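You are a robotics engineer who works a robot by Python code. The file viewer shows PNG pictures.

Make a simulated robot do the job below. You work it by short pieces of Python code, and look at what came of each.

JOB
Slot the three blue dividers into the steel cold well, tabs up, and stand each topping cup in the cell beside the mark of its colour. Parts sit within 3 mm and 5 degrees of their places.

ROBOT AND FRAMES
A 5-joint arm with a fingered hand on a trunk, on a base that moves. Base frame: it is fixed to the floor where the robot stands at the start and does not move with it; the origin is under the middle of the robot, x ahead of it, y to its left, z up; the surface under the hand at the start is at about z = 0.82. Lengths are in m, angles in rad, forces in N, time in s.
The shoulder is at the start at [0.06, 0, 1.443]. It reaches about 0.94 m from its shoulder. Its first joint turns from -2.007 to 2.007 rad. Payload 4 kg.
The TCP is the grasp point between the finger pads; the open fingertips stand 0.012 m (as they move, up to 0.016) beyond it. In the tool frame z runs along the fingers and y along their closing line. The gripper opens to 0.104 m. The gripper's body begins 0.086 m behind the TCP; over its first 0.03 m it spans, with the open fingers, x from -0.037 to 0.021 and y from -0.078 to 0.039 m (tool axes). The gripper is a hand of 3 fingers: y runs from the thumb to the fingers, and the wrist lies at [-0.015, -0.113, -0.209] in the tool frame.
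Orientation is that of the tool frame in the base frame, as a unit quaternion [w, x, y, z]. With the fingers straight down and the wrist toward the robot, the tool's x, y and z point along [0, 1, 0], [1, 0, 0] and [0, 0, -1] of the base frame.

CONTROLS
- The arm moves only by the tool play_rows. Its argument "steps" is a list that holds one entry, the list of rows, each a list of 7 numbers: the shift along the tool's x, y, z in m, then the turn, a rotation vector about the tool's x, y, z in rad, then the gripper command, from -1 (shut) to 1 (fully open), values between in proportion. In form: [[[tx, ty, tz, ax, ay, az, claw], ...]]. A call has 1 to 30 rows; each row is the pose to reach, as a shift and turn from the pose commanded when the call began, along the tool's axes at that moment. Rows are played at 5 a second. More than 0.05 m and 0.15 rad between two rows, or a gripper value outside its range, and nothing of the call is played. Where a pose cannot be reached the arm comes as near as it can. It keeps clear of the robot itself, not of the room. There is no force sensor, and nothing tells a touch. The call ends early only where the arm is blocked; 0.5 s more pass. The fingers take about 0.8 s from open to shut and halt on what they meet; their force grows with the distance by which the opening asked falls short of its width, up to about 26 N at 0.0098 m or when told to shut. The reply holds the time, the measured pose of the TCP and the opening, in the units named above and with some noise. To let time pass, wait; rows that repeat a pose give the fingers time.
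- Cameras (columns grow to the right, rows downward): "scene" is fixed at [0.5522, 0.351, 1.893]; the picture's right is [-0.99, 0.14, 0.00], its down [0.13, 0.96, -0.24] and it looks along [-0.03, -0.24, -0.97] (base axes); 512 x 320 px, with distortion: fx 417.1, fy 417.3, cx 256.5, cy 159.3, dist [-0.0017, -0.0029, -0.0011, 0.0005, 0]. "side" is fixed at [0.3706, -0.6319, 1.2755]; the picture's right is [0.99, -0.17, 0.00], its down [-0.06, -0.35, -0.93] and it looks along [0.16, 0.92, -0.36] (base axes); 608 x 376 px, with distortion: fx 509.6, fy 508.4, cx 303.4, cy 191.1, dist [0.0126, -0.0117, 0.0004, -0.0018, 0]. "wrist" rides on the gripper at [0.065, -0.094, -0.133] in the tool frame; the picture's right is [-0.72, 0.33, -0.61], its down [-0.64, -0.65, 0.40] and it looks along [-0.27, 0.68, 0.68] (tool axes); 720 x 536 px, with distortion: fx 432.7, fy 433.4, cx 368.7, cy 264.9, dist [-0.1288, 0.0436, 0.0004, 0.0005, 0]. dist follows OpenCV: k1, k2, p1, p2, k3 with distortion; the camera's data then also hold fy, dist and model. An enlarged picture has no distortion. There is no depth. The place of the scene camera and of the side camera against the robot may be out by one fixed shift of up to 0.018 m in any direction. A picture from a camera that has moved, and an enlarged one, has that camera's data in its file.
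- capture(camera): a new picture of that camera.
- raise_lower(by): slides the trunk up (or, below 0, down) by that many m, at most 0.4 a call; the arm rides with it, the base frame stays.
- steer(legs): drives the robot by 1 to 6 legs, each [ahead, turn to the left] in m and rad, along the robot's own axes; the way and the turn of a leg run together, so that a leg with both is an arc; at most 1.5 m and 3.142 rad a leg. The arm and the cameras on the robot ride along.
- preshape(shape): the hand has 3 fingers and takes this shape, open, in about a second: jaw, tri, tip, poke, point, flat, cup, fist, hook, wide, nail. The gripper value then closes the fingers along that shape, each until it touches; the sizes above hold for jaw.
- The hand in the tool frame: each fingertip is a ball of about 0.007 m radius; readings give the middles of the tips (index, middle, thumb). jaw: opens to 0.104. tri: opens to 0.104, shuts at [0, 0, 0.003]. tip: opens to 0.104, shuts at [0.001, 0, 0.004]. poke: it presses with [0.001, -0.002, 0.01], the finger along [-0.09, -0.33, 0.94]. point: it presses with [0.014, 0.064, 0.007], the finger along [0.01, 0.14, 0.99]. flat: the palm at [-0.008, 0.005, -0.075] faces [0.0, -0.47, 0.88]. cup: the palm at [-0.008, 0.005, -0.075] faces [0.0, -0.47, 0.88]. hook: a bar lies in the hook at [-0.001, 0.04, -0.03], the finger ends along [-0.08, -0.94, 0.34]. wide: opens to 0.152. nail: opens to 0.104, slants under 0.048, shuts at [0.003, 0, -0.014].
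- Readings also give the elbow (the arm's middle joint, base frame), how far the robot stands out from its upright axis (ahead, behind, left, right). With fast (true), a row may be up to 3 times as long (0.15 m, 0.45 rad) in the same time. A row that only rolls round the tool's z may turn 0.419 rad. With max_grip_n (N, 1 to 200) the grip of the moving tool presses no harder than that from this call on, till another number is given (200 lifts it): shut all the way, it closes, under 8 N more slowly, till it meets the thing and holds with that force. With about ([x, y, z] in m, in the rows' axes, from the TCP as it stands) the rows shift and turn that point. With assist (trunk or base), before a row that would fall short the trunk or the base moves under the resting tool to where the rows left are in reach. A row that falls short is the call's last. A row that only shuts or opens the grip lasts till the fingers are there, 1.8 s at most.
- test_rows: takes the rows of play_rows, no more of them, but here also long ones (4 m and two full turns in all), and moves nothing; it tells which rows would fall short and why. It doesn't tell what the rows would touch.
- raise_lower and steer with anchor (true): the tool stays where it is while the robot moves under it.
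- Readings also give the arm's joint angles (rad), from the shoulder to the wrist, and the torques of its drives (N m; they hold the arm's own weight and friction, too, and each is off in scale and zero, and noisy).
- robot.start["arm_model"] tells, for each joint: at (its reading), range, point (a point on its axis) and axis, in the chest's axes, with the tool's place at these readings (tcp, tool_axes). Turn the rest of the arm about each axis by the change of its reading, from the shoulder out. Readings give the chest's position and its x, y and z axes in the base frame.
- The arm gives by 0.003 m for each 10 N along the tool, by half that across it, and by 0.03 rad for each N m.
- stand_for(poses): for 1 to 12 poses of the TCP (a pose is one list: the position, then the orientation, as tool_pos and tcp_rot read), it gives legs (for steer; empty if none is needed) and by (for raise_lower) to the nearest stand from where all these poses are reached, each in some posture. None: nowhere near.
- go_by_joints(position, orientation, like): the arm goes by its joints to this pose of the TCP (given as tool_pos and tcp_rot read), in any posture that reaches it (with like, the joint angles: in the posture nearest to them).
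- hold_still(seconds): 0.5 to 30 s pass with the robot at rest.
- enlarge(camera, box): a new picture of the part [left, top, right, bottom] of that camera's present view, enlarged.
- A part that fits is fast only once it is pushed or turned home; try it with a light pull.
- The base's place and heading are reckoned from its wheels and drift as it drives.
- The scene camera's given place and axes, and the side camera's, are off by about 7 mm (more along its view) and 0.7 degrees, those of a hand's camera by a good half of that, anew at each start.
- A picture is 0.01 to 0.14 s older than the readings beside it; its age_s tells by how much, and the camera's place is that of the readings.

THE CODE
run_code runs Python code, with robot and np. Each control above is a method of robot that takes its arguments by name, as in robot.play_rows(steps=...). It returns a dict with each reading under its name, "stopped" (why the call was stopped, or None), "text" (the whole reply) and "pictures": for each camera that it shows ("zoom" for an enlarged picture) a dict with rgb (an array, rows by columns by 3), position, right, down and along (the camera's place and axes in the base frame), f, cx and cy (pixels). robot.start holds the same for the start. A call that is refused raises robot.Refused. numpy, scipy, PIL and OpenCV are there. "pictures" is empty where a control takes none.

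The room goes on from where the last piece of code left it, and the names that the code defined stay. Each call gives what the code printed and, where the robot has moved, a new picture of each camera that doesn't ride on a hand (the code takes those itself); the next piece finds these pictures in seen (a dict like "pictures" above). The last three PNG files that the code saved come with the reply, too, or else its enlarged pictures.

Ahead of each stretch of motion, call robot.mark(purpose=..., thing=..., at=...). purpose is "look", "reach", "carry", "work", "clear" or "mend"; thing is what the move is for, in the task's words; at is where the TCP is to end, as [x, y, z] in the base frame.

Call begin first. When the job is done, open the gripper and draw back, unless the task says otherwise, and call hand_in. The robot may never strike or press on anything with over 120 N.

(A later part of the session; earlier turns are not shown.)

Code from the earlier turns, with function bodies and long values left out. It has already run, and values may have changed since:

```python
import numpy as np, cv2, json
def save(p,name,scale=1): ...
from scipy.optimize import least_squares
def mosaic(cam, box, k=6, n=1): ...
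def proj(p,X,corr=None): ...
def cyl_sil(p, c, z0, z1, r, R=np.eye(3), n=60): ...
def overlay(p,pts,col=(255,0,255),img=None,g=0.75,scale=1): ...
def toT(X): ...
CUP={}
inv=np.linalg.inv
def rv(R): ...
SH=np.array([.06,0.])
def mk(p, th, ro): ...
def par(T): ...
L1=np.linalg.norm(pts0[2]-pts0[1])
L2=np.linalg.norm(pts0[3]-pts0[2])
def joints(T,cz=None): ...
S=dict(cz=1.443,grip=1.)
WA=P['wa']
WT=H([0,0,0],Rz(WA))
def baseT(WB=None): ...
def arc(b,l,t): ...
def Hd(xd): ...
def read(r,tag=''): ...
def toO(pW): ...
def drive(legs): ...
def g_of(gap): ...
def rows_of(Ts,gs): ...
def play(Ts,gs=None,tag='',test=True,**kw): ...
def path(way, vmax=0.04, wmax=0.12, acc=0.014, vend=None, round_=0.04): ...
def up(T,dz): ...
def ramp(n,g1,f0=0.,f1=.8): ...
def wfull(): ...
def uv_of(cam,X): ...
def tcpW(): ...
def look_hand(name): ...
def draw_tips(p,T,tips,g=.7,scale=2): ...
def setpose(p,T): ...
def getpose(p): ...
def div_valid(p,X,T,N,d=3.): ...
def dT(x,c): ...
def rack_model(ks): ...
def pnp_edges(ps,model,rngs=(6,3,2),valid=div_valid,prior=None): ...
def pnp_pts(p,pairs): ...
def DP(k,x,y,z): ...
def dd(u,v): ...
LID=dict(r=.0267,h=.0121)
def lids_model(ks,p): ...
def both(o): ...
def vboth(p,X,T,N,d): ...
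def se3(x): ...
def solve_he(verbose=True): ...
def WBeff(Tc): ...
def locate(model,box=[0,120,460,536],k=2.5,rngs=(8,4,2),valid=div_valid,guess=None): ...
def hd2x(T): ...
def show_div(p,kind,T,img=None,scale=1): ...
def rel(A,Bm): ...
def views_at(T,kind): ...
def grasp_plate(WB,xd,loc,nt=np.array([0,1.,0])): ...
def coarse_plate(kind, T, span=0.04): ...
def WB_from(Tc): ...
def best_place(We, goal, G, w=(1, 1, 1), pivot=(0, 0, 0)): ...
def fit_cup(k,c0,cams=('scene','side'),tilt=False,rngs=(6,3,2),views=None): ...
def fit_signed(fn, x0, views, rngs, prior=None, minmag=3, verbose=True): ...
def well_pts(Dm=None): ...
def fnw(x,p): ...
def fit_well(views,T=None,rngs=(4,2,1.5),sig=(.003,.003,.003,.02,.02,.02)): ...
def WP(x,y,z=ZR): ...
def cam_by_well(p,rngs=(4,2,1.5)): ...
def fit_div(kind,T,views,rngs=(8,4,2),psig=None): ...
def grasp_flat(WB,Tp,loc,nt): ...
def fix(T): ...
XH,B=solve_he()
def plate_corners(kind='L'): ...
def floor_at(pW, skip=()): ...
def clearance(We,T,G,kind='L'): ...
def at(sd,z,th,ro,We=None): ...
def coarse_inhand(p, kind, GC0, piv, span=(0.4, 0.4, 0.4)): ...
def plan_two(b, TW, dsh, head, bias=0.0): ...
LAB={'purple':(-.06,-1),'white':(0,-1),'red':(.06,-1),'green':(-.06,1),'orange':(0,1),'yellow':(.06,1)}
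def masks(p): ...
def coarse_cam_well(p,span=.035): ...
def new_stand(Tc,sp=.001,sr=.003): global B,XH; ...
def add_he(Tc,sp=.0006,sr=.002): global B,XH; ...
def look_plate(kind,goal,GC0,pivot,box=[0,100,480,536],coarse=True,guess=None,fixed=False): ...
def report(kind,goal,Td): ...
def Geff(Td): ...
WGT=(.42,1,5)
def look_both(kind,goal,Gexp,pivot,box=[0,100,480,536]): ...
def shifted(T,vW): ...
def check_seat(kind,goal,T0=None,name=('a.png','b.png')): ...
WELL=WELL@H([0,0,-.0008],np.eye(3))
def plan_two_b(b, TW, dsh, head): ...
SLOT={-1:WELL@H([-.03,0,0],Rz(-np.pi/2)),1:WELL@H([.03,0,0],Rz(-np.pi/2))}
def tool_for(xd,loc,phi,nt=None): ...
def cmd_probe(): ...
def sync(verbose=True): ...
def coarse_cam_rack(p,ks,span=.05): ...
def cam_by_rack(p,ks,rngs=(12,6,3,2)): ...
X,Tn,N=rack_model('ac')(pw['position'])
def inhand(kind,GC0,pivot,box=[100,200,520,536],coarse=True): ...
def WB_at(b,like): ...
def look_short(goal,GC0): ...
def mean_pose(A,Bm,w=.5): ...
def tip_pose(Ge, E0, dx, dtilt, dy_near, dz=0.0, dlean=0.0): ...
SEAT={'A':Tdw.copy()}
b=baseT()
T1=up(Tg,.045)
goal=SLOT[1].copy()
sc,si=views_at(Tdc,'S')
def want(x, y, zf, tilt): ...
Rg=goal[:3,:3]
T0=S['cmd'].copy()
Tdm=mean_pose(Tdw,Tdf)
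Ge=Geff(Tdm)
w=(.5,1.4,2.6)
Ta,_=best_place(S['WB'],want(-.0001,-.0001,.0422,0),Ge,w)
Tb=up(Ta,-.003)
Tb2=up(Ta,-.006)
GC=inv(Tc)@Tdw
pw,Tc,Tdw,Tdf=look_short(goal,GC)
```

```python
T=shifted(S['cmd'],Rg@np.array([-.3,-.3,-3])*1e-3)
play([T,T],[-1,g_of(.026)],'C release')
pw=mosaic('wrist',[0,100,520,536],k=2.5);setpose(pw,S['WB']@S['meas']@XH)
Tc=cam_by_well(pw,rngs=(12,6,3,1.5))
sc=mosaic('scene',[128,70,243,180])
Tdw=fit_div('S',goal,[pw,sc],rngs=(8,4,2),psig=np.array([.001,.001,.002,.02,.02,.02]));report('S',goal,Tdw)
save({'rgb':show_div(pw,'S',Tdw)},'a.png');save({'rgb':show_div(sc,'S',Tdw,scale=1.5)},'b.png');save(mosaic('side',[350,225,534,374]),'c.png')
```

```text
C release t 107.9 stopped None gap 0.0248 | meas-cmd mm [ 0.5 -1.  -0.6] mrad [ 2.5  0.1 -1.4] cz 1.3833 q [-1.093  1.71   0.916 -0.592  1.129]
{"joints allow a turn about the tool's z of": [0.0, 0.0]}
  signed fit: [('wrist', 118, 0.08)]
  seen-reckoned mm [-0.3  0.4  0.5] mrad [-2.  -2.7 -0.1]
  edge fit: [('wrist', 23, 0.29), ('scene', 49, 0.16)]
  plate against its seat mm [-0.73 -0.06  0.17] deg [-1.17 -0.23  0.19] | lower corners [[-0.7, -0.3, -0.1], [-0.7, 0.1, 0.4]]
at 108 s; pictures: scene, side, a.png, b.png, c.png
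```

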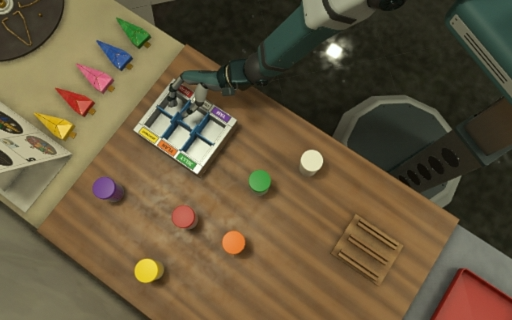

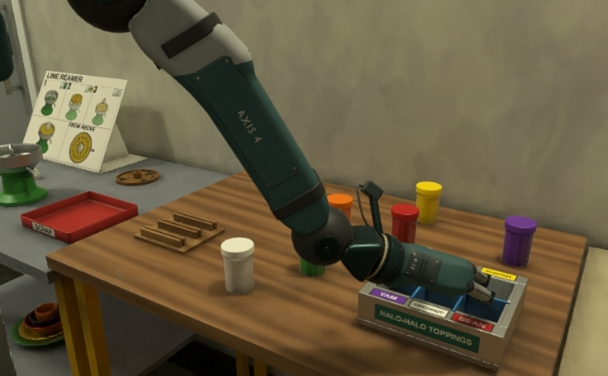

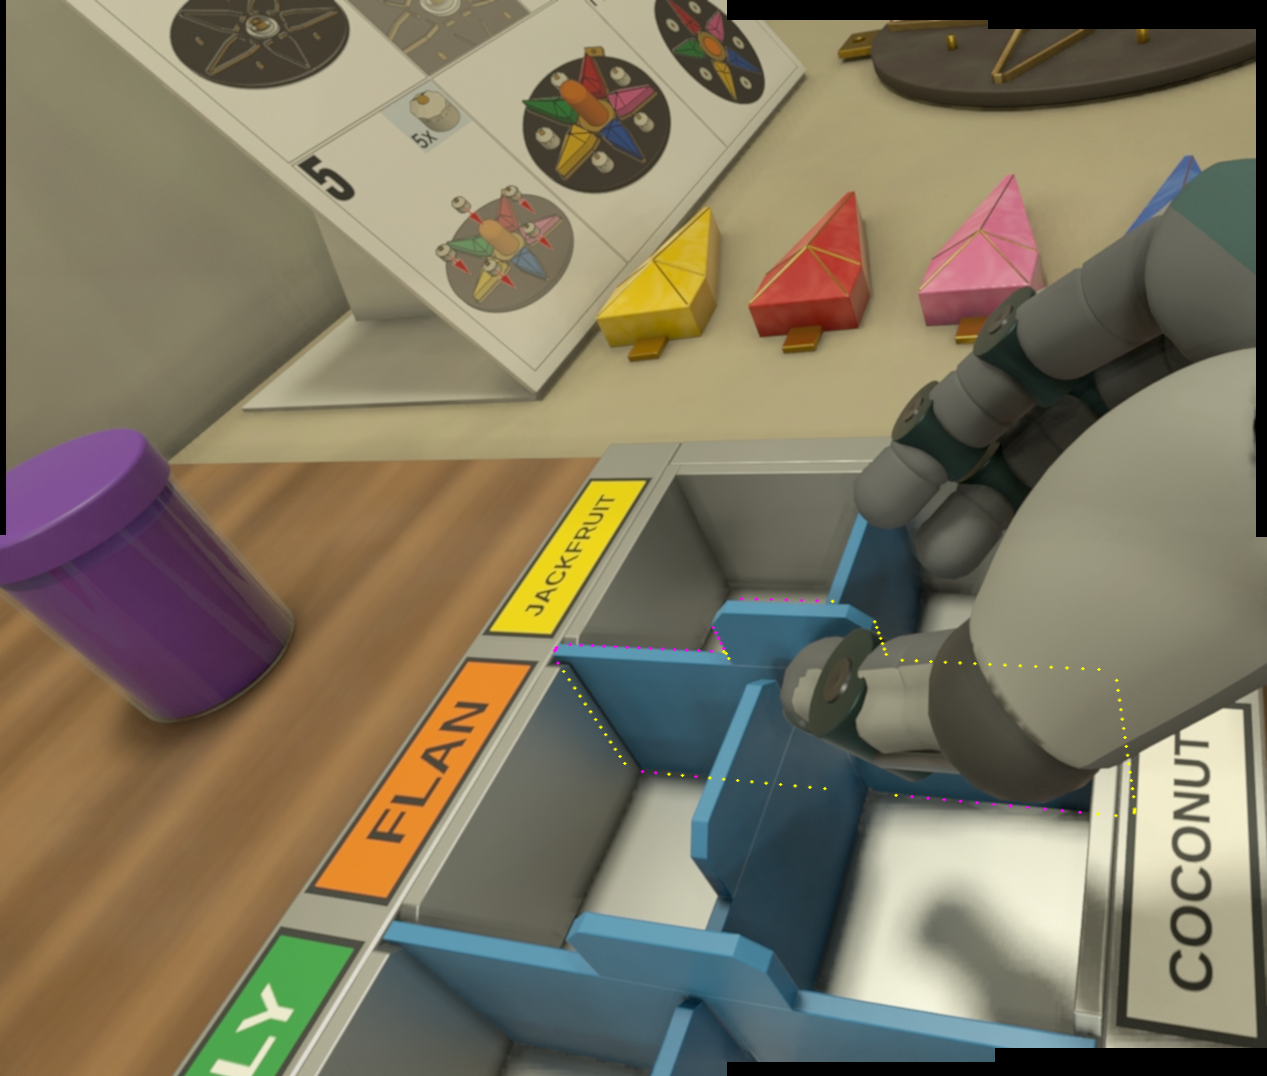

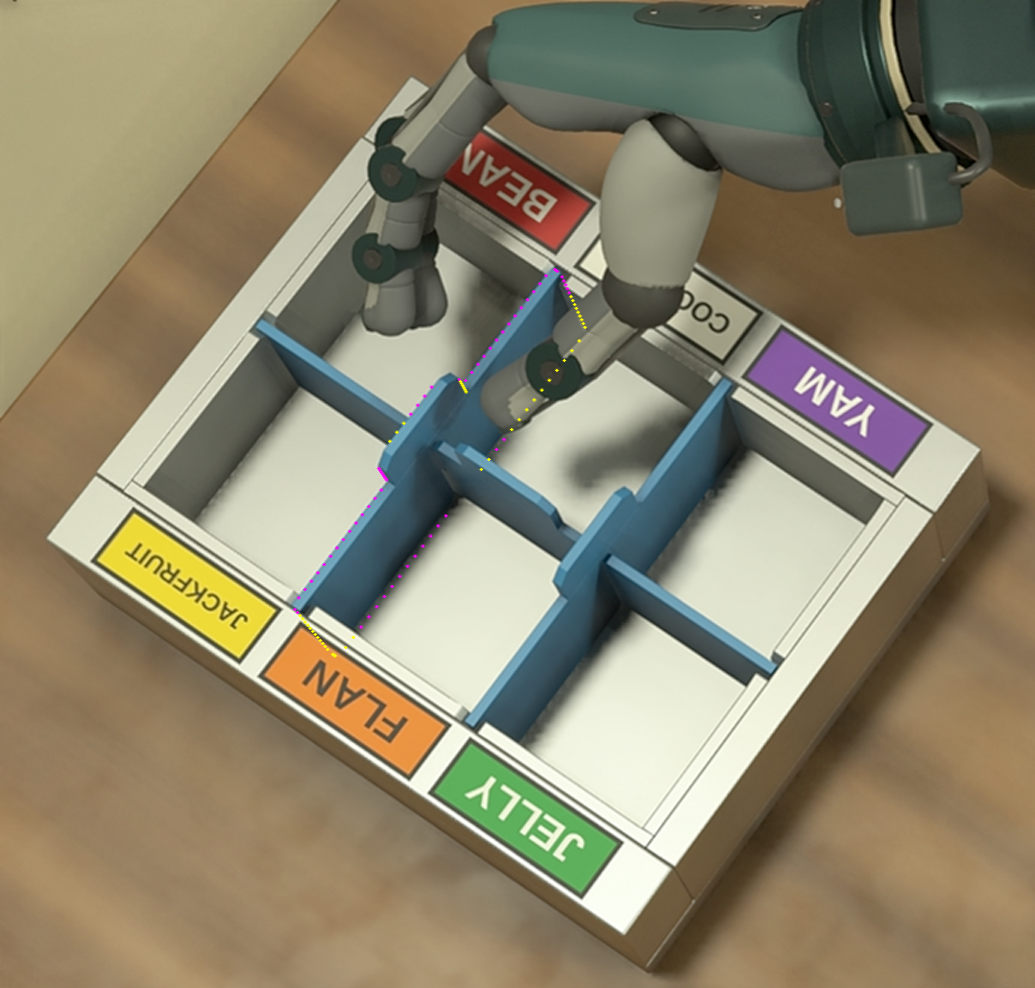

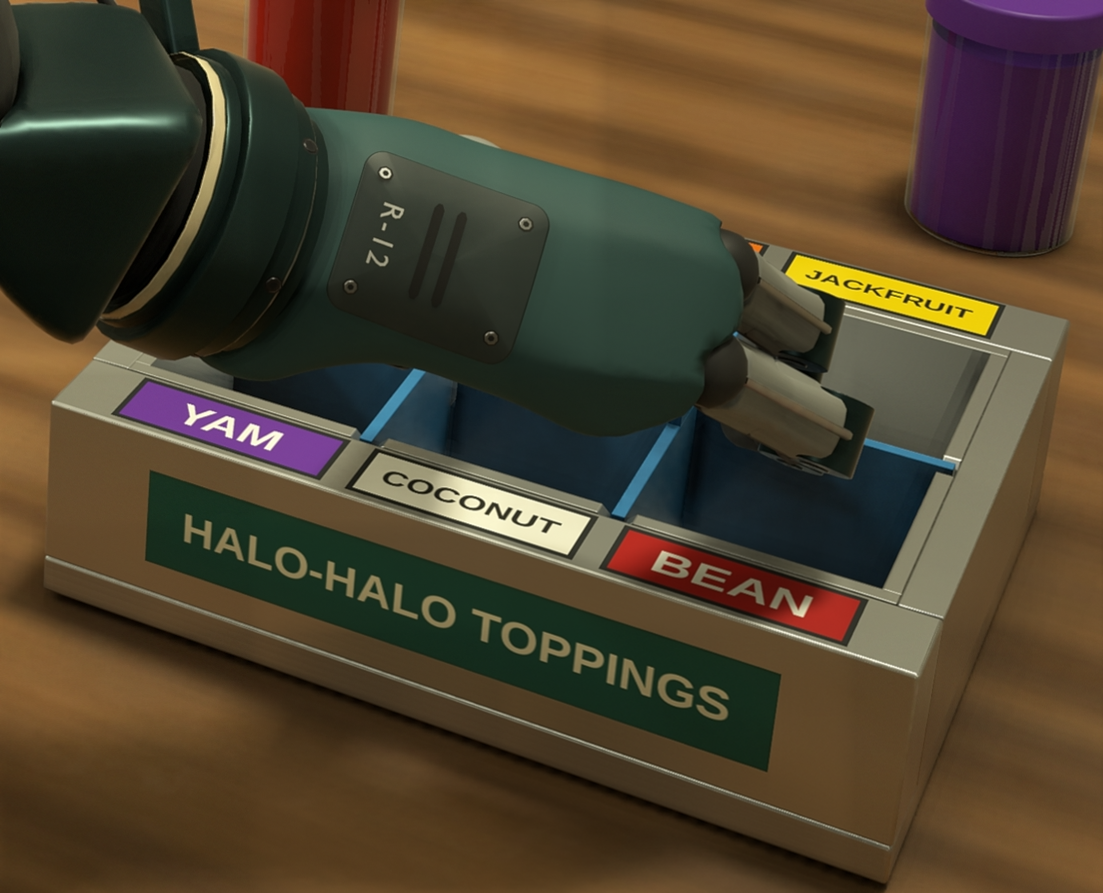

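```python
SEAT['C']=Tdw.copy()
s=least_squares(lambda v:mk([.6,0,.9],*v)[:2,2],[2.6,0]);THD,ROD=s.x;print('fingers down',THD,ROD,mk([.6,0,.9],THD,ROD).round(3))
print(robot.start['arm_model'])
def tst(Ts):
    t=robot.test_rows(steps=[rows_of(Ts,[0]*len(Ts))]);return t['text']
for az in (.6,0):
  for z in (.93,1.0,1.08):
    out=[]
    for r in (.28,.32,.36,.40,.45,.5,.75,.78):
        P=lambda r_:mk([SH[0]+r_*np.cos(az),r_*np.sin(az),z],THD,ROD)
        t=tst([P(.6),P(r)]);out.append((r,'ok' if 'every row is in reach' in t else t[:110]))
    print(az,z,out)
```

```text
fingers down 2.49580206909236 -0.00019188368961079743 [[ 0.028  1.    -0.     0.6  ]
 [ 1.    -0.028 -0.     0.   ]
 [-0.    -0.    -1.     0.9  ]
 [ 0.     0.     0.     1.   ]]
{'at': [-1.23255, 1.75214, 0.0, 2.24572, 0.0, -2.0005, 0.04922], 'range': [[-1.95477, 1.95477], [-0.31416, 2.70526], [0.0, 0.0], [0.03491, 2.56563], [0.0, 0.0], [-2.00713, 2.00713], [-3.00197, 3.00197]], 'point': [[0.06, -0.0003, -0.0999], [0.06, -0.0003, 0.0001], [0.0932, 0.0942, -0.0183], [0.1685, 0.3083, -0.0978], [0.1482, 0.2505, -0.2004], [0.0878, 0.0787, -0.3585], [0.1089, 0.1388, -0.3874]], 'axis': [[0.0, 0.0002, -1.0], [-0.9434, 0.3318, 0.0001], [0.0, 0.0, 0.0], [-0.9434, 0.3318, 0.0001], [0.0, 0.0, 0.0], [-0.9434, 0.3318, 0.0001], [0.302, 0.8589, -0.4135]], 'slides': [False, False, False, False, False, False, False], 'tcp': [0.1383, 0.273, -0.4872], 'tool_axes': [[-0.9355, 0.3506, 0.0449], [0.3284, 0.815, 0.4774], [0.1307, 0.4613, -0.8775]]}
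0.6 0.93 [(0.28, "would fall short: row 1 (row 1: the arm can't take that pose from this posture; short by 0.356 m and 0.89 rad;"), (0.32, "would fall short: row 1 (row 1: the arm can't take that pose from this posture; short by 0.356 m and 0.89 rad;"), (0.36, "would fall short: row 1 (row 1: the arm can't take that pose from this posture; short by 0.356 m and 0.89 rad;"), (0.4, "would fall short: row 1 (row 1: the arm can't take that pose from this posture; short by 0.356 m and 0.89 rad;"), (0.45, "would fall short: row 1 (row 1: the arm can't take that pose from this posture; short by 0.356 m and 0.89 rad;"), (0.5, "would fall short: row 1 (row 1: the arm can't take that pose from this posture; short by 0.356 m and 0.89 rad;"), (0.75, "would fall short: row 1 (row 1: the arm can't take that pose from this posture; short by 0.356 m and 0.89 rad;"), (0.78, "would fall short: row 1, 2 (row 1: the arm can't take that pose from this posture; short by 0.356 m and 0.89 r")]
0.6 1.0 [(0.28, "would fall short: row 1, 2 (row 1: the arm can't take that pose from this posture; short by 0.358 m and 0.873 "), (0.32, "would fall short: row 1, 2 (row 1: the arm can't take that pose from this posture; short by 0.358 m and 0.873 "), (0.36, "would fall short: row 1 (row 1: the arm can't take that pose from this posture; short by 0.358 m and 0.873 rad"), (0.4, "would fall short: row 1 (row 1: the arm can't take that pose from this posture; short by 0.358 m and 0.873 rad"), (0.45, "would fall short: row 1 (row 1: the arm can't take that pose from this posture; short by 0.358 m and 0.873 rad"), (0.5, "would fall short: row 1 (row 1: the arm can't take that pose from this posture; short by 0.358 m and 0.873 rad"), (0.75, "would fall short: row 1 (row 1: the arm can't take that pose from this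 posture; short by 0.358 m and 0.873 rad"), (0.78, "would fall short: row 1 (row 1: the arm can't take that pose from this posture; short by 0.358 m and 0.873 rad")]
0.6 1.08 [(0.28, "would fall short: row 1, 2 (row 1: the arm can't take that pose from this posture; short by 0.382 m and 0.873 "), (0.32, "would fall short: row 1, 2 (row 1: the arm can't take that pose from this posture; short by 0.382 m and 0.873 "), (0.36, "would fall short: row 1, 2 (row 1: the arm can't take that pose from this posture; short by 0.382 m and 0.873 "), (0.4, "would fall short: row 1 (row 1: the arm can't take that pose from this posture; short by 0.382 m and 0.873 rad"), (0.45, "would fall short: row 1 (row 1: the arm can't take that pose from this posture; short by 0.382 m and 0.873 rad"), (0.5, "would fall short: row 1 (row 1: the arm can't take that pose from this posture; short by 0.382 m and 0.873 rad"), (0.75, "would fall short: row 1 (row 1: the arm can't take that pose from this posture; short by 0.382 m and 0.873 rad"), (0.78, "would fall short: row 1 (row 1: the arm can't take that pose from this posture; short by 0.382 m and 0.873 rad")]
0 0.93 [(0.28, "would fall short: row 1 (row 1: the arm can't take that pose from this posture; short by 0.633 m and 0.82 rad;"), (0.32, "would fall short: row 1 (row 1: the arm can't take that pose from this posture; short by 0.633 m and 0.82 rad;"), (0.36, "would fall short: row 1 (row 1: the arm can't take that pose from this posture; short by 0.633 m and 0.82 rad;"), (0.4, "would fall short: row 1 (row 1: the arm can't take that pose from this posture; short by 0.633 m and 0.82 rad;"), (0.45, "would fall short: row 1 (row 1: the arm can't take that pose from this posture; short by 0.633 m and 0.82 rad;"), (0.5, "would fall short: row 1 (row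 1: the arm can't take that pose from this posture; short by 0.633 m and 0.82 rad;"), (0.75, "would fall short: row 1 (row 1: the arm can't take that pose from this posture; short by 0.633 m and 0.82 rad;"), (0.78, "would fall short: row 1, 2 (row 1: the arm can't take that pose from this posture; short by 0.633 m and 0.82 r")]
0 1.0 [(0.28, "would fall short: row 1, 2 (row 1: the arm can't take that pose from this posture; short by 0.638 m and 0.82 r"), (0.32, "would fall short: row 1, 2 (row 1: the arm can't take that pose from this posture; short by 0.638 m and 0.82 r"), (0.36, "would fall short: row 1 (row 1: the arm can't take that pose from this posture; short by 0.638 m and 0.82 rad;"), (0.4, "would fall short: row 1 (row 1: the arm can't take that pose from this posture; short by 0.638 m and 0.82 rad;"), (0.45, "would fall short: row 1 (row 1: the arm can't take that pose from this posture; short by 0.638 m and 0.82 rad;"), (0.5, "would fall short: row 1 (row 1: the arm can't take that pose from this posture; short by 0.638 m and 0.82 rad;"), (0.75, "would fall short: row 1 (row 1: the arm can't take that pose from this posture; short by 0.638 m and 0.82 rad;"), (0.78, "would fall short: row 1 (row 1: the arm can't take that pose from this posture; short by 0.638 m and 0.82 rad;")]
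0 1.08 [(0.28, "would fall short: row 1, 2 (row 1: the arm can't take that pose from this posture; short by 0.645 m and 0.82 r"), (0.32, "would fall short: row 1, 2 (row 1: the arm can't take that pose from this posture; short by 0.645 m and 0.82 r"), (0.36, "would fall short: row 1, 2 (row 1: the arm can't take that pose from this posture; short by 0.645 m and 0.82 r"), (0.4, "would fall short: row 1 (row 1: the arm can't take that pose from this posture; short by 0.645 m and 0.82 rad;"), (0.45, "would fall short: row 1 (row 1: the arm can't take that pose from this posture; short by 0.645 m and 0.82 rad;"), (0.5, "would fall short: row 1 (row 1: the arm can't take that pose from this posture; short by 0.645 m and 0.82 rad;"), (0.75, "would fall short: row 1 (row 1: the arm can't take that pose from this posture; short by 0.645 m and 0.82 rad;"), (0.78, "would fall short: row 1 (row 1: the arm can't take that pose from this posture; short by 0.645 m and 0.82 rad;")]
at 108 s; pictures: scene, side
```

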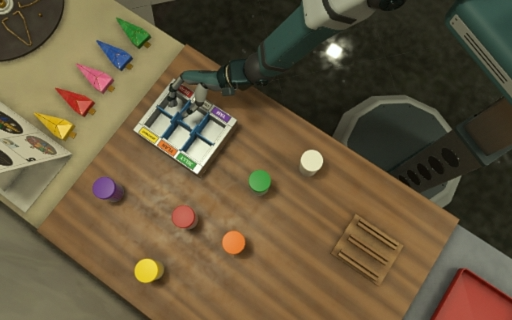

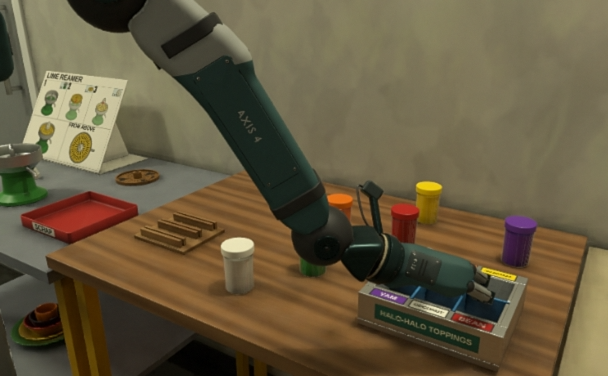

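```python
def lin(Ta,Tb,n):
    def pol(T):
        d=T[:2,3]-SH;return np.r_[np.arctan2(d[1],d[0]),np.linalg.norm(d),T[2,3],par(T)[1:]]
    a,b=pol(Ta),pol(Tb)
    return [mk([SH[0]+u[1]*np.cos(u[0]),SH[1]+u[1]*np.sin(u[0]),u[2]],u[3],u[4]) for u in a+(b-a)*np.linspace(0,1,n+1)[1:,None]]
import re
for az in (.6,):
  for z in (.93,.97,1.02,1.06,1.1):
    P=lambda r_:mk([SH[0]+r_*np.cos(az),r_*np.sin(az),z],THD,ROD)
    rs=np.arange(.58,.25,-.02)
    Ts=lin(S['cmd'],P(.6),12)+[P(r) for r in rs]
    t=tst(Ts);m=re.search(r'row ([\d, ]+) \(',t)
    print(az,z,'ok' if m is None else ([rs[int(i)-13].round(2) if int(i)>12 else -int(i) for i in m.group(1).split(',')],t[m.end():m.end()+150]))
```

```text
0.6 0.93 ok
0.6 0.97 ([np.float64(0.28), np.float64(0.26)], 'row 28: joint 3 at its end (1 is at the shoulder); short by 0.011 m and 0.0 rad; the last pose is in reach with the trunk moved by 0.05 m; with assist')
0.6 1.02 ([np.float64(0.32), np.float64(0.3), np.float64(0.28), np.float64(0.26)], 'row 26: joint 3 at its end (1 is at the shoulder); short by 0.016 m and 0.0 rad; the last pose is in reach with the trunk moved by -0.8 m; with assist')
0.6 1.06 ([np.float64(0.34), np.float64(0.32), np.float64(0.3), np.float64(0.28), np.float64(0.26)], 'row 25: joint 3 at its end (1 is at the shoulder); short by 0.019 m and 0.0 rad; no clear posture reaches the last pose from here; it does with the to')
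0.6 1.1 ([np.float64(0.36), np.float64(0.34), np.float64(0.32), np.float64(0.3), np.float64(0.28), np.float64(0.26)], 'row 24: joint 3 at its end (1 is at the shoulder); short by 0.013 m and 0.0 rad; no clear posture reaches the last pose from here; it does with the to')
at 108 s; pictures: scene, side
```

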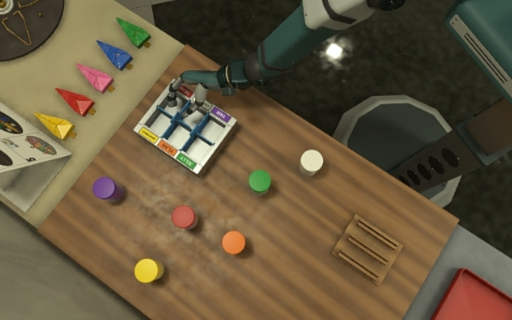

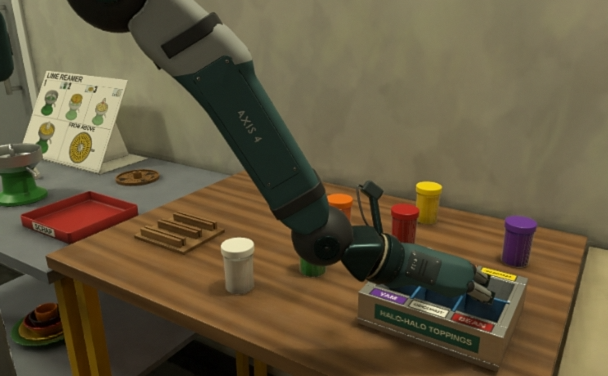

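```python
p=mosaic('side',[0,230,400,376],k=3);
im=(255*(p['rgb']/255.)**.55).astype(np.uint8)
def TW3(s,d,z): return (WT@[s,d,z,1])[:3]
pts=np.array([TW3(s,d,z) for s,d in[(-.14,.28),(-.14,.85),(.65,.28)] for z in np.arange(.1,.81,.1)])
save({'rgb':overlay(p,pts,col=(0,255,0),img=im)},'a.png')
print(proj(p,pts).round(0).tolist(),toT(p['position']))
p=mosaic('scene',[300,0,512,240],k=3);im=(255*(p['rgb']/255.)**.6).astype(np.uint8)
b=baseT();ring=np.array([TW3(b[0]+r*np.cos(a),b[1]+r*np.sin(a),z) for a in np.linspace(0,2*np.pi,60) for r,z in[(.286,.25),(.15,.82)]])
save({'rgb':overlay(p,ring,col=(0,255,0),img=im)},'b.png')
```

```text
Traceback (most recent call last):
  File "code89", line 7, in <module>
    print(proj(p,pts).round(0).tolist(),toT(p['position']))
                                        ~~~^^^^^^^^^^^^^^^
  File "code8", line 65, in toT
    def toT(X): return Rz(P['wa']).T@np.array(X)
                          ~^^^^^^
TypeError: 'function' object is not subscriptable
at 108 s; pictures: a.png
```

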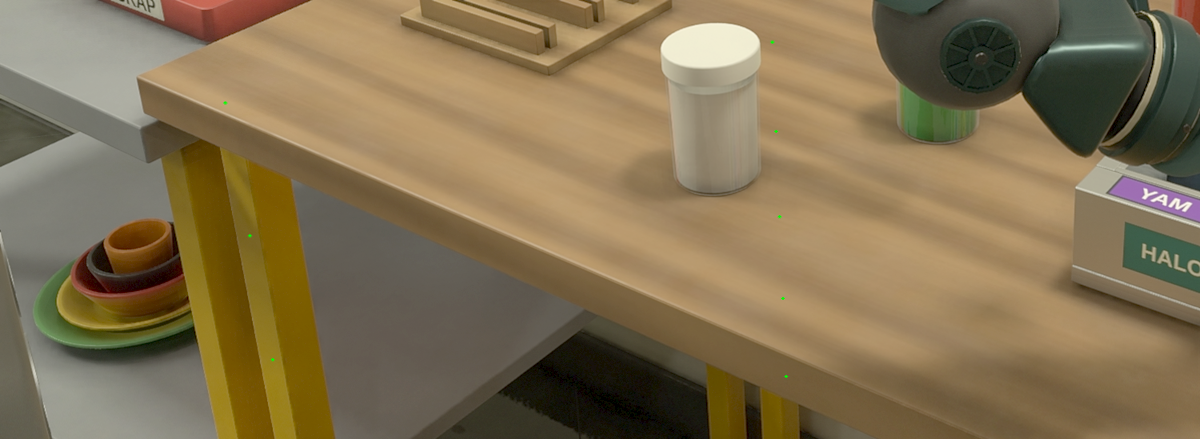

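```python
import linecache,gc
cands=[o for o in gc.get_objects() if isinstance(o,dict) and 'wa' in o]
print(len(cands));[print(c) for c in cands if len(c)<60]
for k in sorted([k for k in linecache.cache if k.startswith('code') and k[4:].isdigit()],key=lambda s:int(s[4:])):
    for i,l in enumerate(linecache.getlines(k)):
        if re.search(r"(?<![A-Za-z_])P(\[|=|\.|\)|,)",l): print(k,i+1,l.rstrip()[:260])
```

```text
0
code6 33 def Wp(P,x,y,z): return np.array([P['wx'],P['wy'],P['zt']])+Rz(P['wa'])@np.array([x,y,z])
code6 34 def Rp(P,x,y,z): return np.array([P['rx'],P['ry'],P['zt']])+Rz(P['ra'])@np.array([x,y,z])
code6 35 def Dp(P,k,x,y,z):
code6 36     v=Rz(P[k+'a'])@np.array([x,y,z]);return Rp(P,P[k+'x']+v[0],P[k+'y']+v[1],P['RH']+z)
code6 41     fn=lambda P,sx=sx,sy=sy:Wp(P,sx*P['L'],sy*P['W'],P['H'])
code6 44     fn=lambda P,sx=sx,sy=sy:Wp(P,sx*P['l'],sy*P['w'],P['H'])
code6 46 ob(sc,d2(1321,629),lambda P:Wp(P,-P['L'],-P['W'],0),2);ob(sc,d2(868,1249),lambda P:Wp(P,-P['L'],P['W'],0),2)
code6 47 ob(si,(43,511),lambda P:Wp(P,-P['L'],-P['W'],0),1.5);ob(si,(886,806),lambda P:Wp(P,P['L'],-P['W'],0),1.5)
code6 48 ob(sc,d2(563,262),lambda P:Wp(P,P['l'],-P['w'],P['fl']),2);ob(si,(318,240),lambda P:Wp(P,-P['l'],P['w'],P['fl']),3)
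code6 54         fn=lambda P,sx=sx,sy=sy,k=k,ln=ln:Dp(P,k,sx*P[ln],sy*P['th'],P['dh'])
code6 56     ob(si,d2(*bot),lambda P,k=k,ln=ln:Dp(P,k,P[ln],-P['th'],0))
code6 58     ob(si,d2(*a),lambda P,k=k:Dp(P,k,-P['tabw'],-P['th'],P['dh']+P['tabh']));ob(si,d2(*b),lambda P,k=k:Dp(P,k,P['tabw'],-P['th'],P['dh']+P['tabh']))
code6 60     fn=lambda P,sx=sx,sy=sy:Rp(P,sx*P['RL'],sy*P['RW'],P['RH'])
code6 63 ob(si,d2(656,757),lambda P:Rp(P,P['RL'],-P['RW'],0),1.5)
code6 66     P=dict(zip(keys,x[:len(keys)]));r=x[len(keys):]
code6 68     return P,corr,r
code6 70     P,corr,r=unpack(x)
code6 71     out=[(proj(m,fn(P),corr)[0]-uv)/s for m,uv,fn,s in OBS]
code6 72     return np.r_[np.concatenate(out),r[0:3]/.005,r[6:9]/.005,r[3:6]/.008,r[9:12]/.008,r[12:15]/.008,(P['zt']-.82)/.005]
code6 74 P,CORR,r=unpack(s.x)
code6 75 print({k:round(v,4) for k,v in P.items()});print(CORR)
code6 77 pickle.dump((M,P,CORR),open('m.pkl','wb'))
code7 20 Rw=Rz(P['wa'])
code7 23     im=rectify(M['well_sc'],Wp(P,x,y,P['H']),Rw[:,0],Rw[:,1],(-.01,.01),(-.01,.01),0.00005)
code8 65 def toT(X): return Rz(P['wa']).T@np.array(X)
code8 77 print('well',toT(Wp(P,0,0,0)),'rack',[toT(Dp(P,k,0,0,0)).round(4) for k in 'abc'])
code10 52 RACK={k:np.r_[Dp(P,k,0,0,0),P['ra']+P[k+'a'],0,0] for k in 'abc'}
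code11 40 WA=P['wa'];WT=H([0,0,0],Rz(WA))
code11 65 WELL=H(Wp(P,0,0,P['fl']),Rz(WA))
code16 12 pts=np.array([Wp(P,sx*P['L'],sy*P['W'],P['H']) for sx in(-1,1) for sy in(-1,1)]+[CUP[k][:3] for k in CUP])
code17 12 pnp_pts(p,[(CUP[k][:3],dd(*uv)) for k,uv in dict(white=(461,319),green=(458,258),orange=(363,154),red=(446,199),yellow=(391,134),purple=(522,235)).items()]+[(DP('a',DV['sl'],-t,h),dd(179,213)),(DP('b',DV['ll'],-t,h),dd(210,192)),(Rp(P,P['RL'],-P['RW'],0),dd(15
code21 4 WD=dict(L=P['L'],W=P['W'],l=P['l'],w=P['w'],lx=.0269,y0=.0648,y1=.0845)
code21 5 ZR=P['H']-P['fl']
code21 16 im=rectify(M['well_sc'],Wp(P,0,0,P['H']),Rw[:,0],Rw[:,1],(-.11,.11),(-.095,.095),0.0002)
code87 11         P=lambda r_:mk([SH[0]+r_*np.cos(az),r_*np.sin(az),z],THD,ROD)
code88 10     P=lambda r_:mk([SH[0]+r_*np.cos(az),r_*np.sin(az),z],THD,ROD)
at 108 s; pictures: none, as the robot has not moved
```

```python
import pickle
try: P=pickle.load(open('m.pkl','rb'))[1]
except Exception as ex: print(ex);P={'wa':WA}
print(P['wa'],WA,toT(CUP['white'][:3]))
p=mosaic('scene',[300,0,512,240],k=3);im=(255*(p['rgb']/255.)**.6).astype(np.uint8)
b=baseT();ring=np.array([TW3(b[0]+r*np.cos(a),b[1]+r*np.sin(a),z) for a in np.linspace(0,2*np.pi,60) for r,z in[(.286,.25),(.15,.82)]])
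save({'rgb':overlay(p,ring,col=(0,255,0),img=im)},'b.png')
for k,v in robot.start['pictures'].items(): print(k,v['rgb'].shape)
if 'wrist' in robot.start['pictures']: save(robot.start['pictures']['wrist'],'c.png')
print(CUP,LAB); print(S['tips'],S['last']['finger_gap'])
```

```text
-0.7356524635117007 -0.7356524635117007 [0.20355479 0.35625314 0.89998389]
scene (320, 512, 3)
wrist (536, 720, 3)
side (376, 608, 3)
{'white': array([0.38998527, 0.12752389, 0.89998389, 0.02679716, 0.01201596]), 'green': array([0.52316652, 0.15991742, 0.8998676 , 0.02668381, 0.01211863]), 'red': array([0.71504354, 0.22117148, 0.89991573, 0.02675386, 0.01207995]), 'orange': array([0.60351209, 0.29713385, 0.90026329, 0.02644107, 0.01246781]), 'yellow': array([0.81045651, 0.33356249, 0.90023407, 0.02664007, 0.01225299]), 'purple': array([0.89883345, 0.12665266, 0.899735  , 0.02673667, 0.01211424])} {'purple': (-0.06, -1), 'white': (0, -1), 'red': (0.06, -1), 'green': (-0.06, 1), 'orange': (0, 1), 'yellow': (0.06, 1)}
[[ 0.0061  0.0201  0.0041]
 [-0.0105  0.0198  0.004 ]
 [ 0.0002 -0.0215  0.0038]] 0.0248
at 108 s; pictures: b.png, c.png
```

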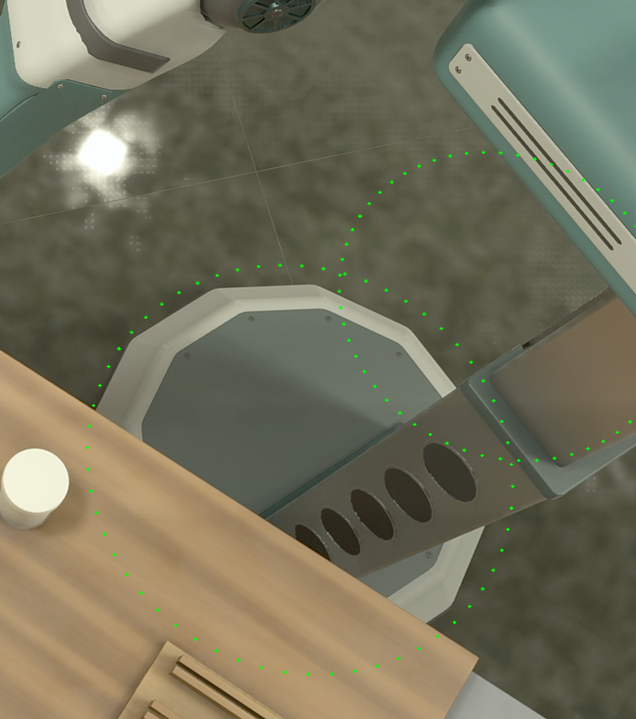

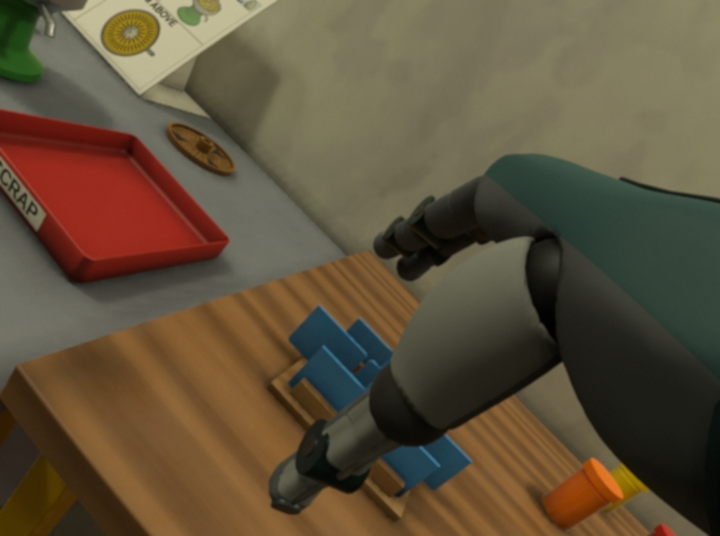

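```python
b=baseT();shg=np.array([.182,.055])
def f_(v):
    e_=arc(b,*v);return e_[:2]+.06*np.array([np.cos(e_[2]),np.sin(e_[2])])-shg
lg=least_squares(f_,[.2,1.3]).x;e=arc(b,*lg);print(lg,e,'leg distance',min(np.linalg.norm(arc(b,lg[0]*t,lg[1]*t)[:2]-[-.14,.28]) for t in np.linspace(0,1,30)))
W=WB_at(e,S['WB'])
CELL={k:(WELL@[v[0],.03*v[1],0,1])[:3] for k,v in LAB.items()}
def down_at(pW,We=None):
    We=S['WB'] if We is None else We
    return mk((inv(We)@np.r_[pW[:3],1])[:3],THD,ROD)
for k in ['purple','white','red','green','orange','yellow']:
    Tp_=down_at(CUP[k][:3]+[0,0,-.002],W);Tq=down_at(CELL[k]+[0,0,.078],W);y=toT((W@Tq)[:3,1])
    print(k,'pick',joints(Tp_,1.32)[0].round(2),round(joints(Tp_,1.32)[1],3),'r',np.linalg.norm(Tp_[:2,3]-SH).round(3),'| place',joints(Tq,1.32)[0].round(2),'r',np.linalg.norm(Tq[:2,3]-SH).round(3),'angle',np.degrees(np.arctan2(y[0],y[1])).round(1))
Tdr=mk([SH[0]+.52*np.cos(.2),.52*np.sin(.2),1.02],THD,ROD)
pw=robot.capture(camera='wrist')['pictures']['wrist'];q=setpose(dict(pw),W@Tdr@XH)
print({k:proj(q,c[:3]).round(0).tolist() for k,c in CUP.items()},L1+L2)
T1=up(S['cmd'],.06)
Ts=path([T1,Tdr],vmax=.048,wmax=.14,acc=.016,round_=[(.03,.1)]);print(len(Ts),tst(Ts))
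for T in Ts: print(toT((S['WB']@T)[:3,3]).round(3),end=' ')
```

```text
[0.22586249 1.33856997] [0.1464415  0.00667203 0.93646167] leg distance 0.33929428107681125
purple pick [-0.06  1.53  0.71  0.26 -0.  ] 0.677 r 0.757 | place [ 0.05  1.    2.12 -0.62 -0.  ] r 0.464 angle 38.9
white pick [-0.52  1.1   2.52 -1.12 -0.  ] 0.283 r 0.303 | place [ 0.14  1.02  2.   -0.52 -0.  ] r 0.502 angle 44.3
red pick [-0.28  1.18  1.54 -0.22 -0.  ] 0.551 r 0.623 | place [ 0.22  1.05  1.86 -0.41 -0.  ] r 0.545 angle 48.8
green pick [-0.37  1.02  2.21 -0.74 -0.  ] 0.378 r 0.427 | place [-0.03  1.02  1.97 -0.5  -0.  ] r 0.513 angle 34.7
orange pick [-0.49  1.11  1.73 -0.35 -0.  ] 0.507 r 0.575 | place [ 0.06  1.06  1.85 -0.41 -0.  ] r 0.548 angle 39.9
yellow pick [-0.36  1.56  0.64  0.3  -0.  ] 0.682 r 0.763 | place [ 0.14  1.1   1.7  -0.3  -0.  ] r 0.587 angle 44.4
Traceback (most recent call last):
  File "code92", line 16, in <module>
    print({k:proj(q,c[:3]).round(0).tolist() for k,c in CUP.items()},L1+L2)
             ~~~~^^^^^^^^^
  File "code6", line 13, in proj
    o,R=campose(p,corr);x=(np.atleast_2d(X)-o)@R
        ~~~~~~~^^^^^^^^
  File "code6", line 8, in campose
    c=p['cam'];corr=CORR if corr is None else corr
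      ~^^^^^^^
KeyError: 'cam'
at 108 s; pictures: none, as the robot has not moved
```

```python
pw=wfull();q=setpose(dict(pw),W@Tdr@XH)
print({k:proj(q,c[:3]).round(0).tolist() for k,c in CUP.items()},L1+L2)
T1=up(S['cmd'],.06)
Ts=path([T1,Tdr],vmax=.048,wmax=.14,acc=.016,round_=[(.03,.1)]);print(len(Ts),tst(Ts))
for T in Ts: print(toT((S['WB']@T)[:3,3]).round(3),end=' ')
```

```text
{'white': [[-21400.0, 16732.0]], 'green': [[-40.0, 492.0]], 'red': [[234.0, 223.0]], 'orange': [[8.0, 174.0]], 'yellow': [[252.0, 85.0]], 'purple': [[429.0, 244.0]]} 0.698095159094639
17 every row is in reach
fingertips at the last pose, as now bent (base frame): [[0.294, -0.455, 1.016], [0.279, -0.465, 1.016], [0.266, -0.424, 1.017]]
[0.554 0.432 0.916] [0.557 0.425 0.944] [0.573 0.386 0.96 ] [0.588 0.341 0.967] [0.6   0.295 0.971] [0.608 0.249 0.975] [0.613 0.202 0.979] [0.615 0.155 0.983] [0.613 0.107 0.987] [0.608 0.06  0.992] [0.599 0.014 0.996] [ 0.586 -0.032  1.   ] [ 0.569 -0.076  1.005] [ 0.549 -0.116  1.009] [ 0.531 -0.147  1.013] [ 0.518 -0.167  1.015] [ 0.51  -0.178  1.017]
at 108 s; pictures: scene, side
```

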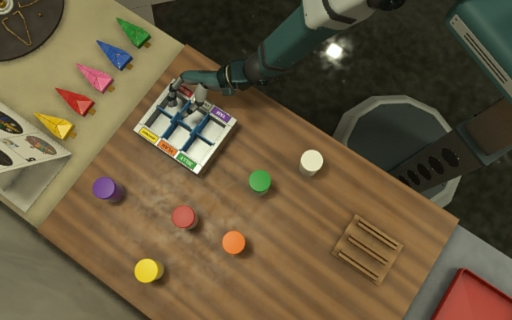

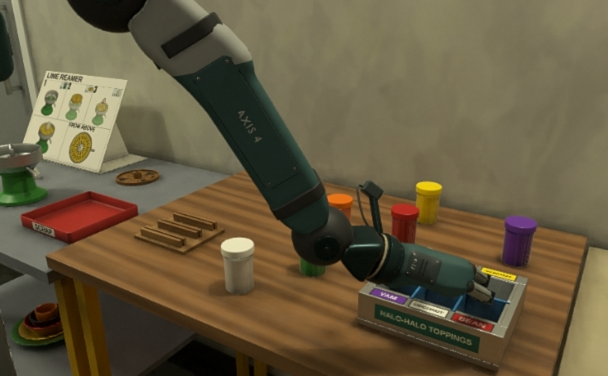

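```python
Tdr=mk([SH[0]+.52*np.cos(.3),.52*np.sin(.3),1.02],THD,ROD)
Ts=path([T1,Tdr],vmax=.048,wmax=.14,acc=.016,round_=[(.03,.1)])
robot.mark(purpose='reach',thing='purple topping cup',at=toO(CUP['purple'][:3]))
play(Ts,ramp(len(Ts),g_of(.078),.15,.8),'arm in')
drive([[lg[0],lg[1]]]);sync()
print(S['tips'],S['last']['finger_gap'])
pw=mosaic('wrist',[0,0,520,536],k=2.5);setpose(pw,S['WB']@S['meas']@XH)
def lid_pts(ks,p): return np.concatenate([cyl_sil(p,CUP[k][:3],-LID['h'],-.0004,LID['r'],n=40)[0] for k in ks])
save({'rgb':overlay(pw,lid_pts(['red','orange','yellow','purple'],pw),col=(0,255,0))},'a.png')
```

```text
arm in t 111.5 stopped None gap 0.0794 | meas-cmd mm [-2.2  1.   0.3] mrad [ 1.8 -2.1  4.5] cz 1.3833 q [-0.276  0.892  2.023 -0.421  0.003]
{"joints allow a turn about the tool's z of": [0.0, 0.0]}
steer t 115.1 stopped None gap 0.0794 | meas-cmd mm [-1.7  1.3  1. ] mrad [ 1.4 -1.3 -0.1] cz 1.3814 q [-0.274  0.892  2.021 -0.421  0.003]
base (table frame) [0.1486 0.0062 0.9165] 52.51 stands out [0.63, 0.286, 0.326, 0.326]
  aim against my record [-2.3  1.9  1.2] [ 2.3 -2.1  0.9]
[[ 0.0061  0.0457  0.0039]
 [-0.0109  0.0467  0.0041]
 [-0.0009 -0.0471  0.0034]] 0.0794
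at 115 s; pictures: scene, side, a.png
```

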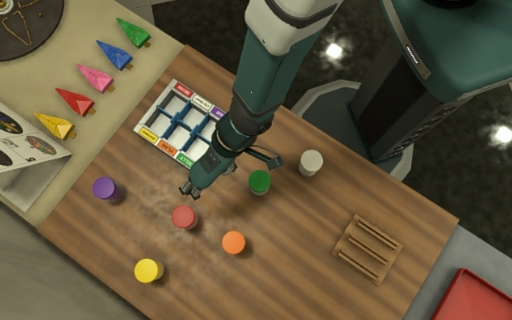

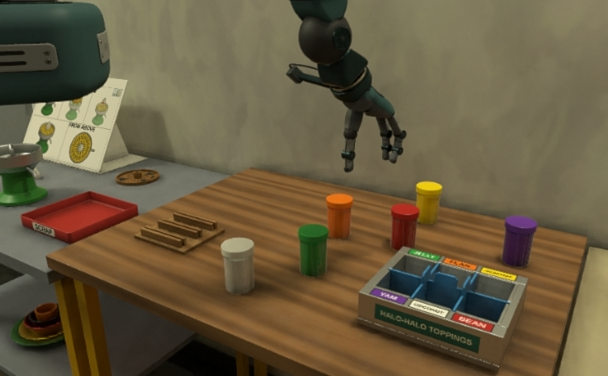

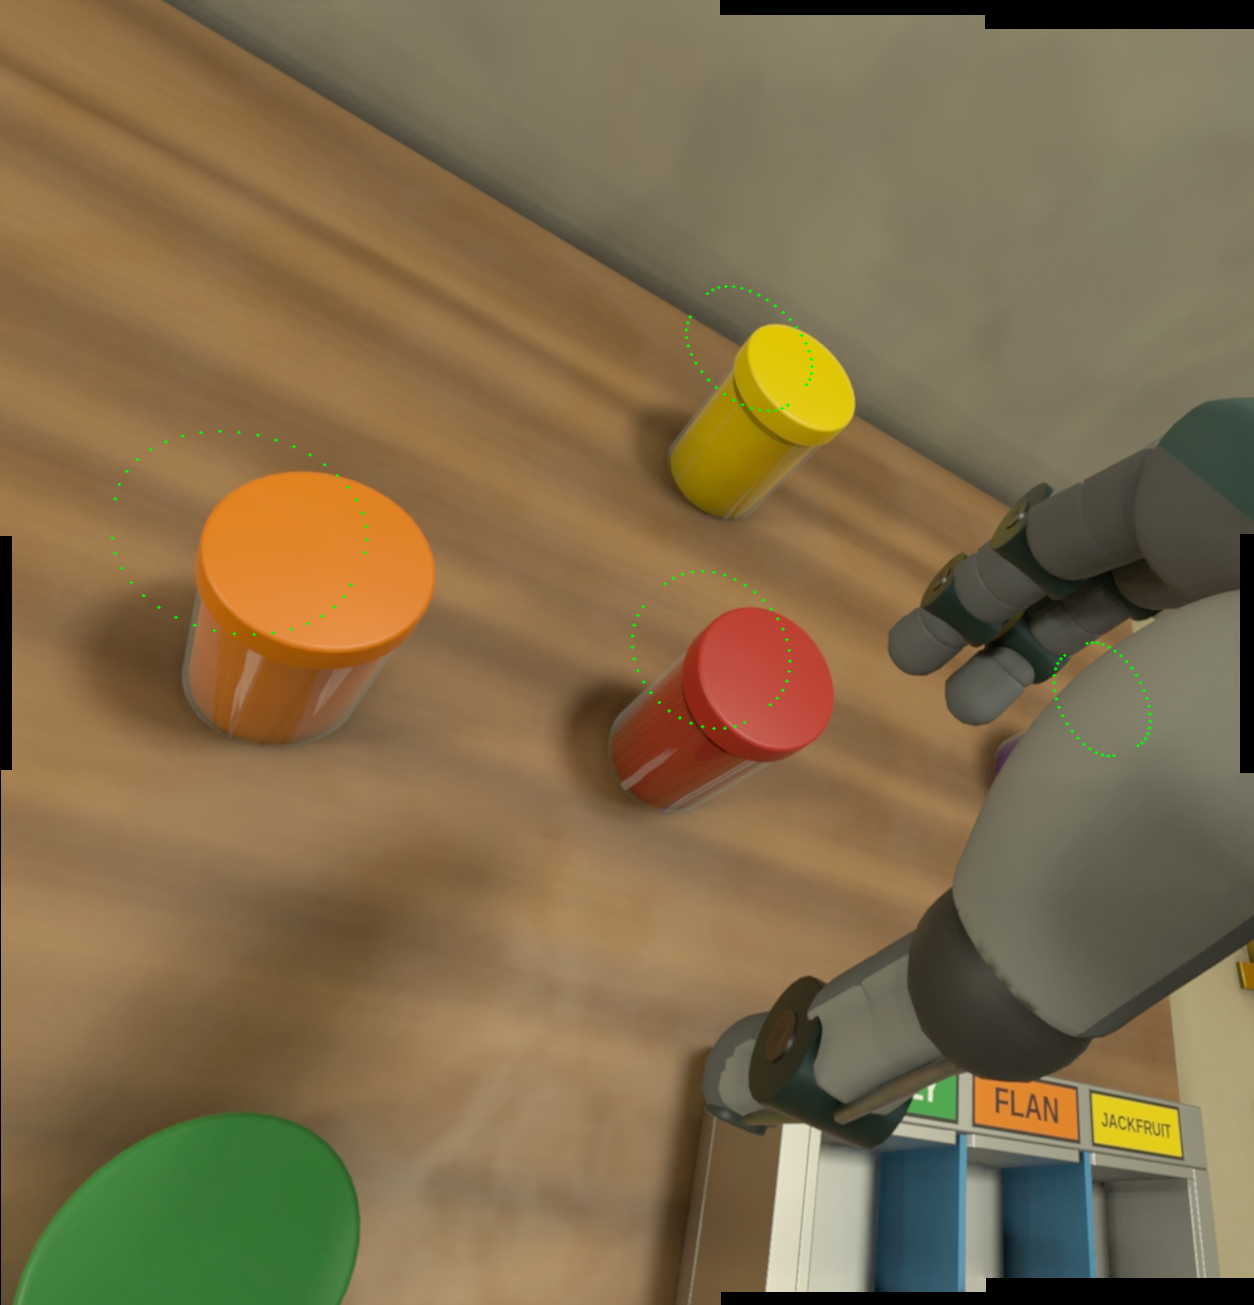

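```python
for k in CUP:
    x,vs=fit_cup(k,CUP[k]);print(k,((x[:3]-CUP[k][:3])*1e3).round(2),end='; ')
print()
def planar_pnp(p,pairs):
    T=getpose(p)
    def pose(v): return dT(np.r_[v[0],v[1],0,0,0,v[2]],T[:3,3])@T
    s_=least_squares(lambda v:np.concatenate([proj(setpose(dict(p),pose(v)),X)[0]-uv for X,uv in pairs]),np.zeros(3),x_scale=1e-2)
    print('planar',s_.x.round(4),s_.fun.round(1));setpose(p,pose(s_.x))
planar_pnp(pw,[(CUP['orange'][:3],(320,560)),(CUP['red'][:3],(762,679)),(CUP['yellow'][:3],(801,378))])
def lids_all(ks,p):
    def model(o):
        Xs,Ts_=[],[]
        for k in ks:
            X,T,near=cyl_sil(p,CUP[k][:3],-LID['h'],-.0004,LID['r'],n=48);Xs.append(X[~near]);Ts_.append(T[~near])
        X=np.concatenate(Xs);return X,np.concatenate(Ts_),np.tile([0,0,1.],(len(X),1))
    return model
Tc=pnp_edges([pw],lids_all(['orange','red','yellow','green'],pw),rngs=(12,6,3,2),valid=None,prior=lambda x:x/np.array([.01,.01,.002,.003,.003,.03]))
A_=S['WB']@S['meas'];C_=Tc@inv(XH);print('seen-reckoned',(toT(C_[:3,3]-A_[:3,3])*1e3).round(1),(toT(rv(C_[:3,:3]@A_[:3,:3].T))*1e3).round(1))
X,Tn,N=well_pts()
save({'rgb':overlay(pw,np.r_[lid_pts(['red','orange','yellow','green'],pw),X@WELL[:3,:3].T+WELL[:3,3]],col=(0,255,255))},'a.png')
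sc,si=mosaic('scene',[128,70,243,180]),mosaic('side',[350,225,534,374])
Tw=fit_well([sc,si]);print('well',rel(WELL,Tw))
for kind,g_ in(('S',SLOT[-1]),('S',SLOT[1])):
    Td=fit_div(kind,g_,[sc,si],rngs=(6,3,2),psig=np.array([.001,.001,.002,.02,.02,.02]));report(kind,g_,Td)
save(si,'b.png')
```

```text
Traceback (most recent call last):
  File "code95", line 3, in <module>
    x,vs=fit_cup(k,CUP[k]);print(k,((x[:3]-CUP[k][:3])*1e3).round(2),end='; ')
         ~~~~~~~^^^^^^^^^^
  File "code26", line 4, in fit_cup
    vs=views or [zoom(cam,*uv_of(cam,c0)) for cam in cams]
                           ~~~~~^^^^^^^^
  File "code13", line 14, in uv_of
    def uv_of(cam,X): return proj(dict(C0[cam],cam=cam),X)[0]
                             ~~~~^^^^^^^^^^^^^^^^^^^^^^^^^
  File "code6", line 13, in proj
    o,R=campose(p,corr);x=(np.atleast_2d(X)-o)@R
                           ~~~~~~~~~~~~~~~~^~
ValueError: operands could not be broadcast together with shapes (1,5) (3,)
at 115 s; pictures: none, as the robot has not moved
```

```python
for k in CUP:
    x,vs=fit_cup(k,CUP[k][:3]);print(k,((x[:3]-CUP[k][:3])*1e3).round(2),end='; ')
print()
def planar_pnp(p,pairs):
    T=getpose(p)
    def pose(v): return dT(np.r_[v[0],v[1],0,0,0,v[2]],T[:3,3])@T
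    s_=least_squares(lambda v:np.concatenate([proj(setpose(dict(p),pose(v)),X)[0]-uv for X,uv in pairs]),np.zeros(3),x_scale=1e-2)
    print('planar',s_.x.round(4),s_.fun.round(1));setpose(p,pose(s_.x))
planar_pnp(pw,[(CUP['orange'][:3],(320,560)),(CUP['red'][:3],(762,679)),(CUP['yellow'][:3],(801,378))])
def lids_all(ks,p):
    def model(o):
        Xs,Ts_=[],[]
        for k in ks:
            X,T,near=cyl_sil(p,CUP[k][:3],-LID['h'],-.0004,LID['r'],n=48);Xs.append(X[~near]);Ts_.append(T[~near])
        X=np.concatenate(Xs);return X,np.concatenate(Ts_),np.tile([0,0,1.],(len(X),1))
    return model
Tc=pnp_edges([pw],lids_all(['orange','red','yellow','green'],pw),rngs=(12,6,3,2),valid=None,prior=lambda x:x/np.array([.01,.01,.002,.003,.003,.03]))
A_=S['WB']@S['meas'];C_=Tc@inv(XH);print('seen-reckoned',(toT(C_[:3,3]-A_[:3,3])*1e3).round(1),(toT(rv(C_[:3,:3]@A_[:3,:3].T))*1e3).round(1))
X,Tn,N=well_pts()
save({'rgb':overlay(pw,np.r_[lid_pts(['red','orange','yellow','green'],pw),X@WELL[:3,:3].T+WELL[:3,3]],col=(0,255,255))},'a.png')
sc,si=mosaic('scene',[128,70,243,180]),mosaic('side',[350,225,534,374])
Tw=fit_well([sc,si]);print('well',rel(WELL,Tw))
for kind,g_ in(('S',SLOT[-1]),('S',SLOT[1])):
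    Td=fit_div(kind,g_,[sc,si],rngs=(6,3,2),psig=np.array([.001,.001,.002,.02,.02,.02]));report(kind,g_,Td)
save(si,'b.png')
```

```text
white [ 0.51  0.04 -0.02]; green [ 0.58 -0.01 -0.07]; red [ 0.56  0.01 -0.12]; orange [ 0.66 -0.12 -0.21]; yellow [ 0.53 -0.03 -0.01]; purple [ 0.55 -0.07 -0.06]; 
planar [-0.0067  0.0122  0.0283] [-1.9 -0.5  3.5  0.   0.  -0. ]
  edge fit: [('wrist', 107, 0.16)]
seen-reckoned [-16.6   5.7   0.2] [-1.6  0.4 25.6]
  signed fit: [('scene', 234, 0.51), ('side', 267, 0.17)]
well mm [ 0.42  0.32 -0.03] deg [-0.01 -0.03  0.01]
  edge fit: [('scene', 66, 0.17), ('side', 29, 0.15)]
  plate against its seat mm [-0.09  0.2   0.7 ] deg [ 0.04 -0.27  0.11] | lower corners [[-0.1, 0.1, 0.4], [-0.1, 0.3, 1.0]]
  edge fit: [('scene', 52, 0.25), ('side', 31, 0.45)]
  plate against its seat mm [ 0.39 -1.37  1.92] deg [-2.56 -1.6  -0.46] | lower corners [[0.4, -0.9, 0.2], [0.4, -1.8, 3.7]]
at 115 s; pictures: a.png, b.png
```

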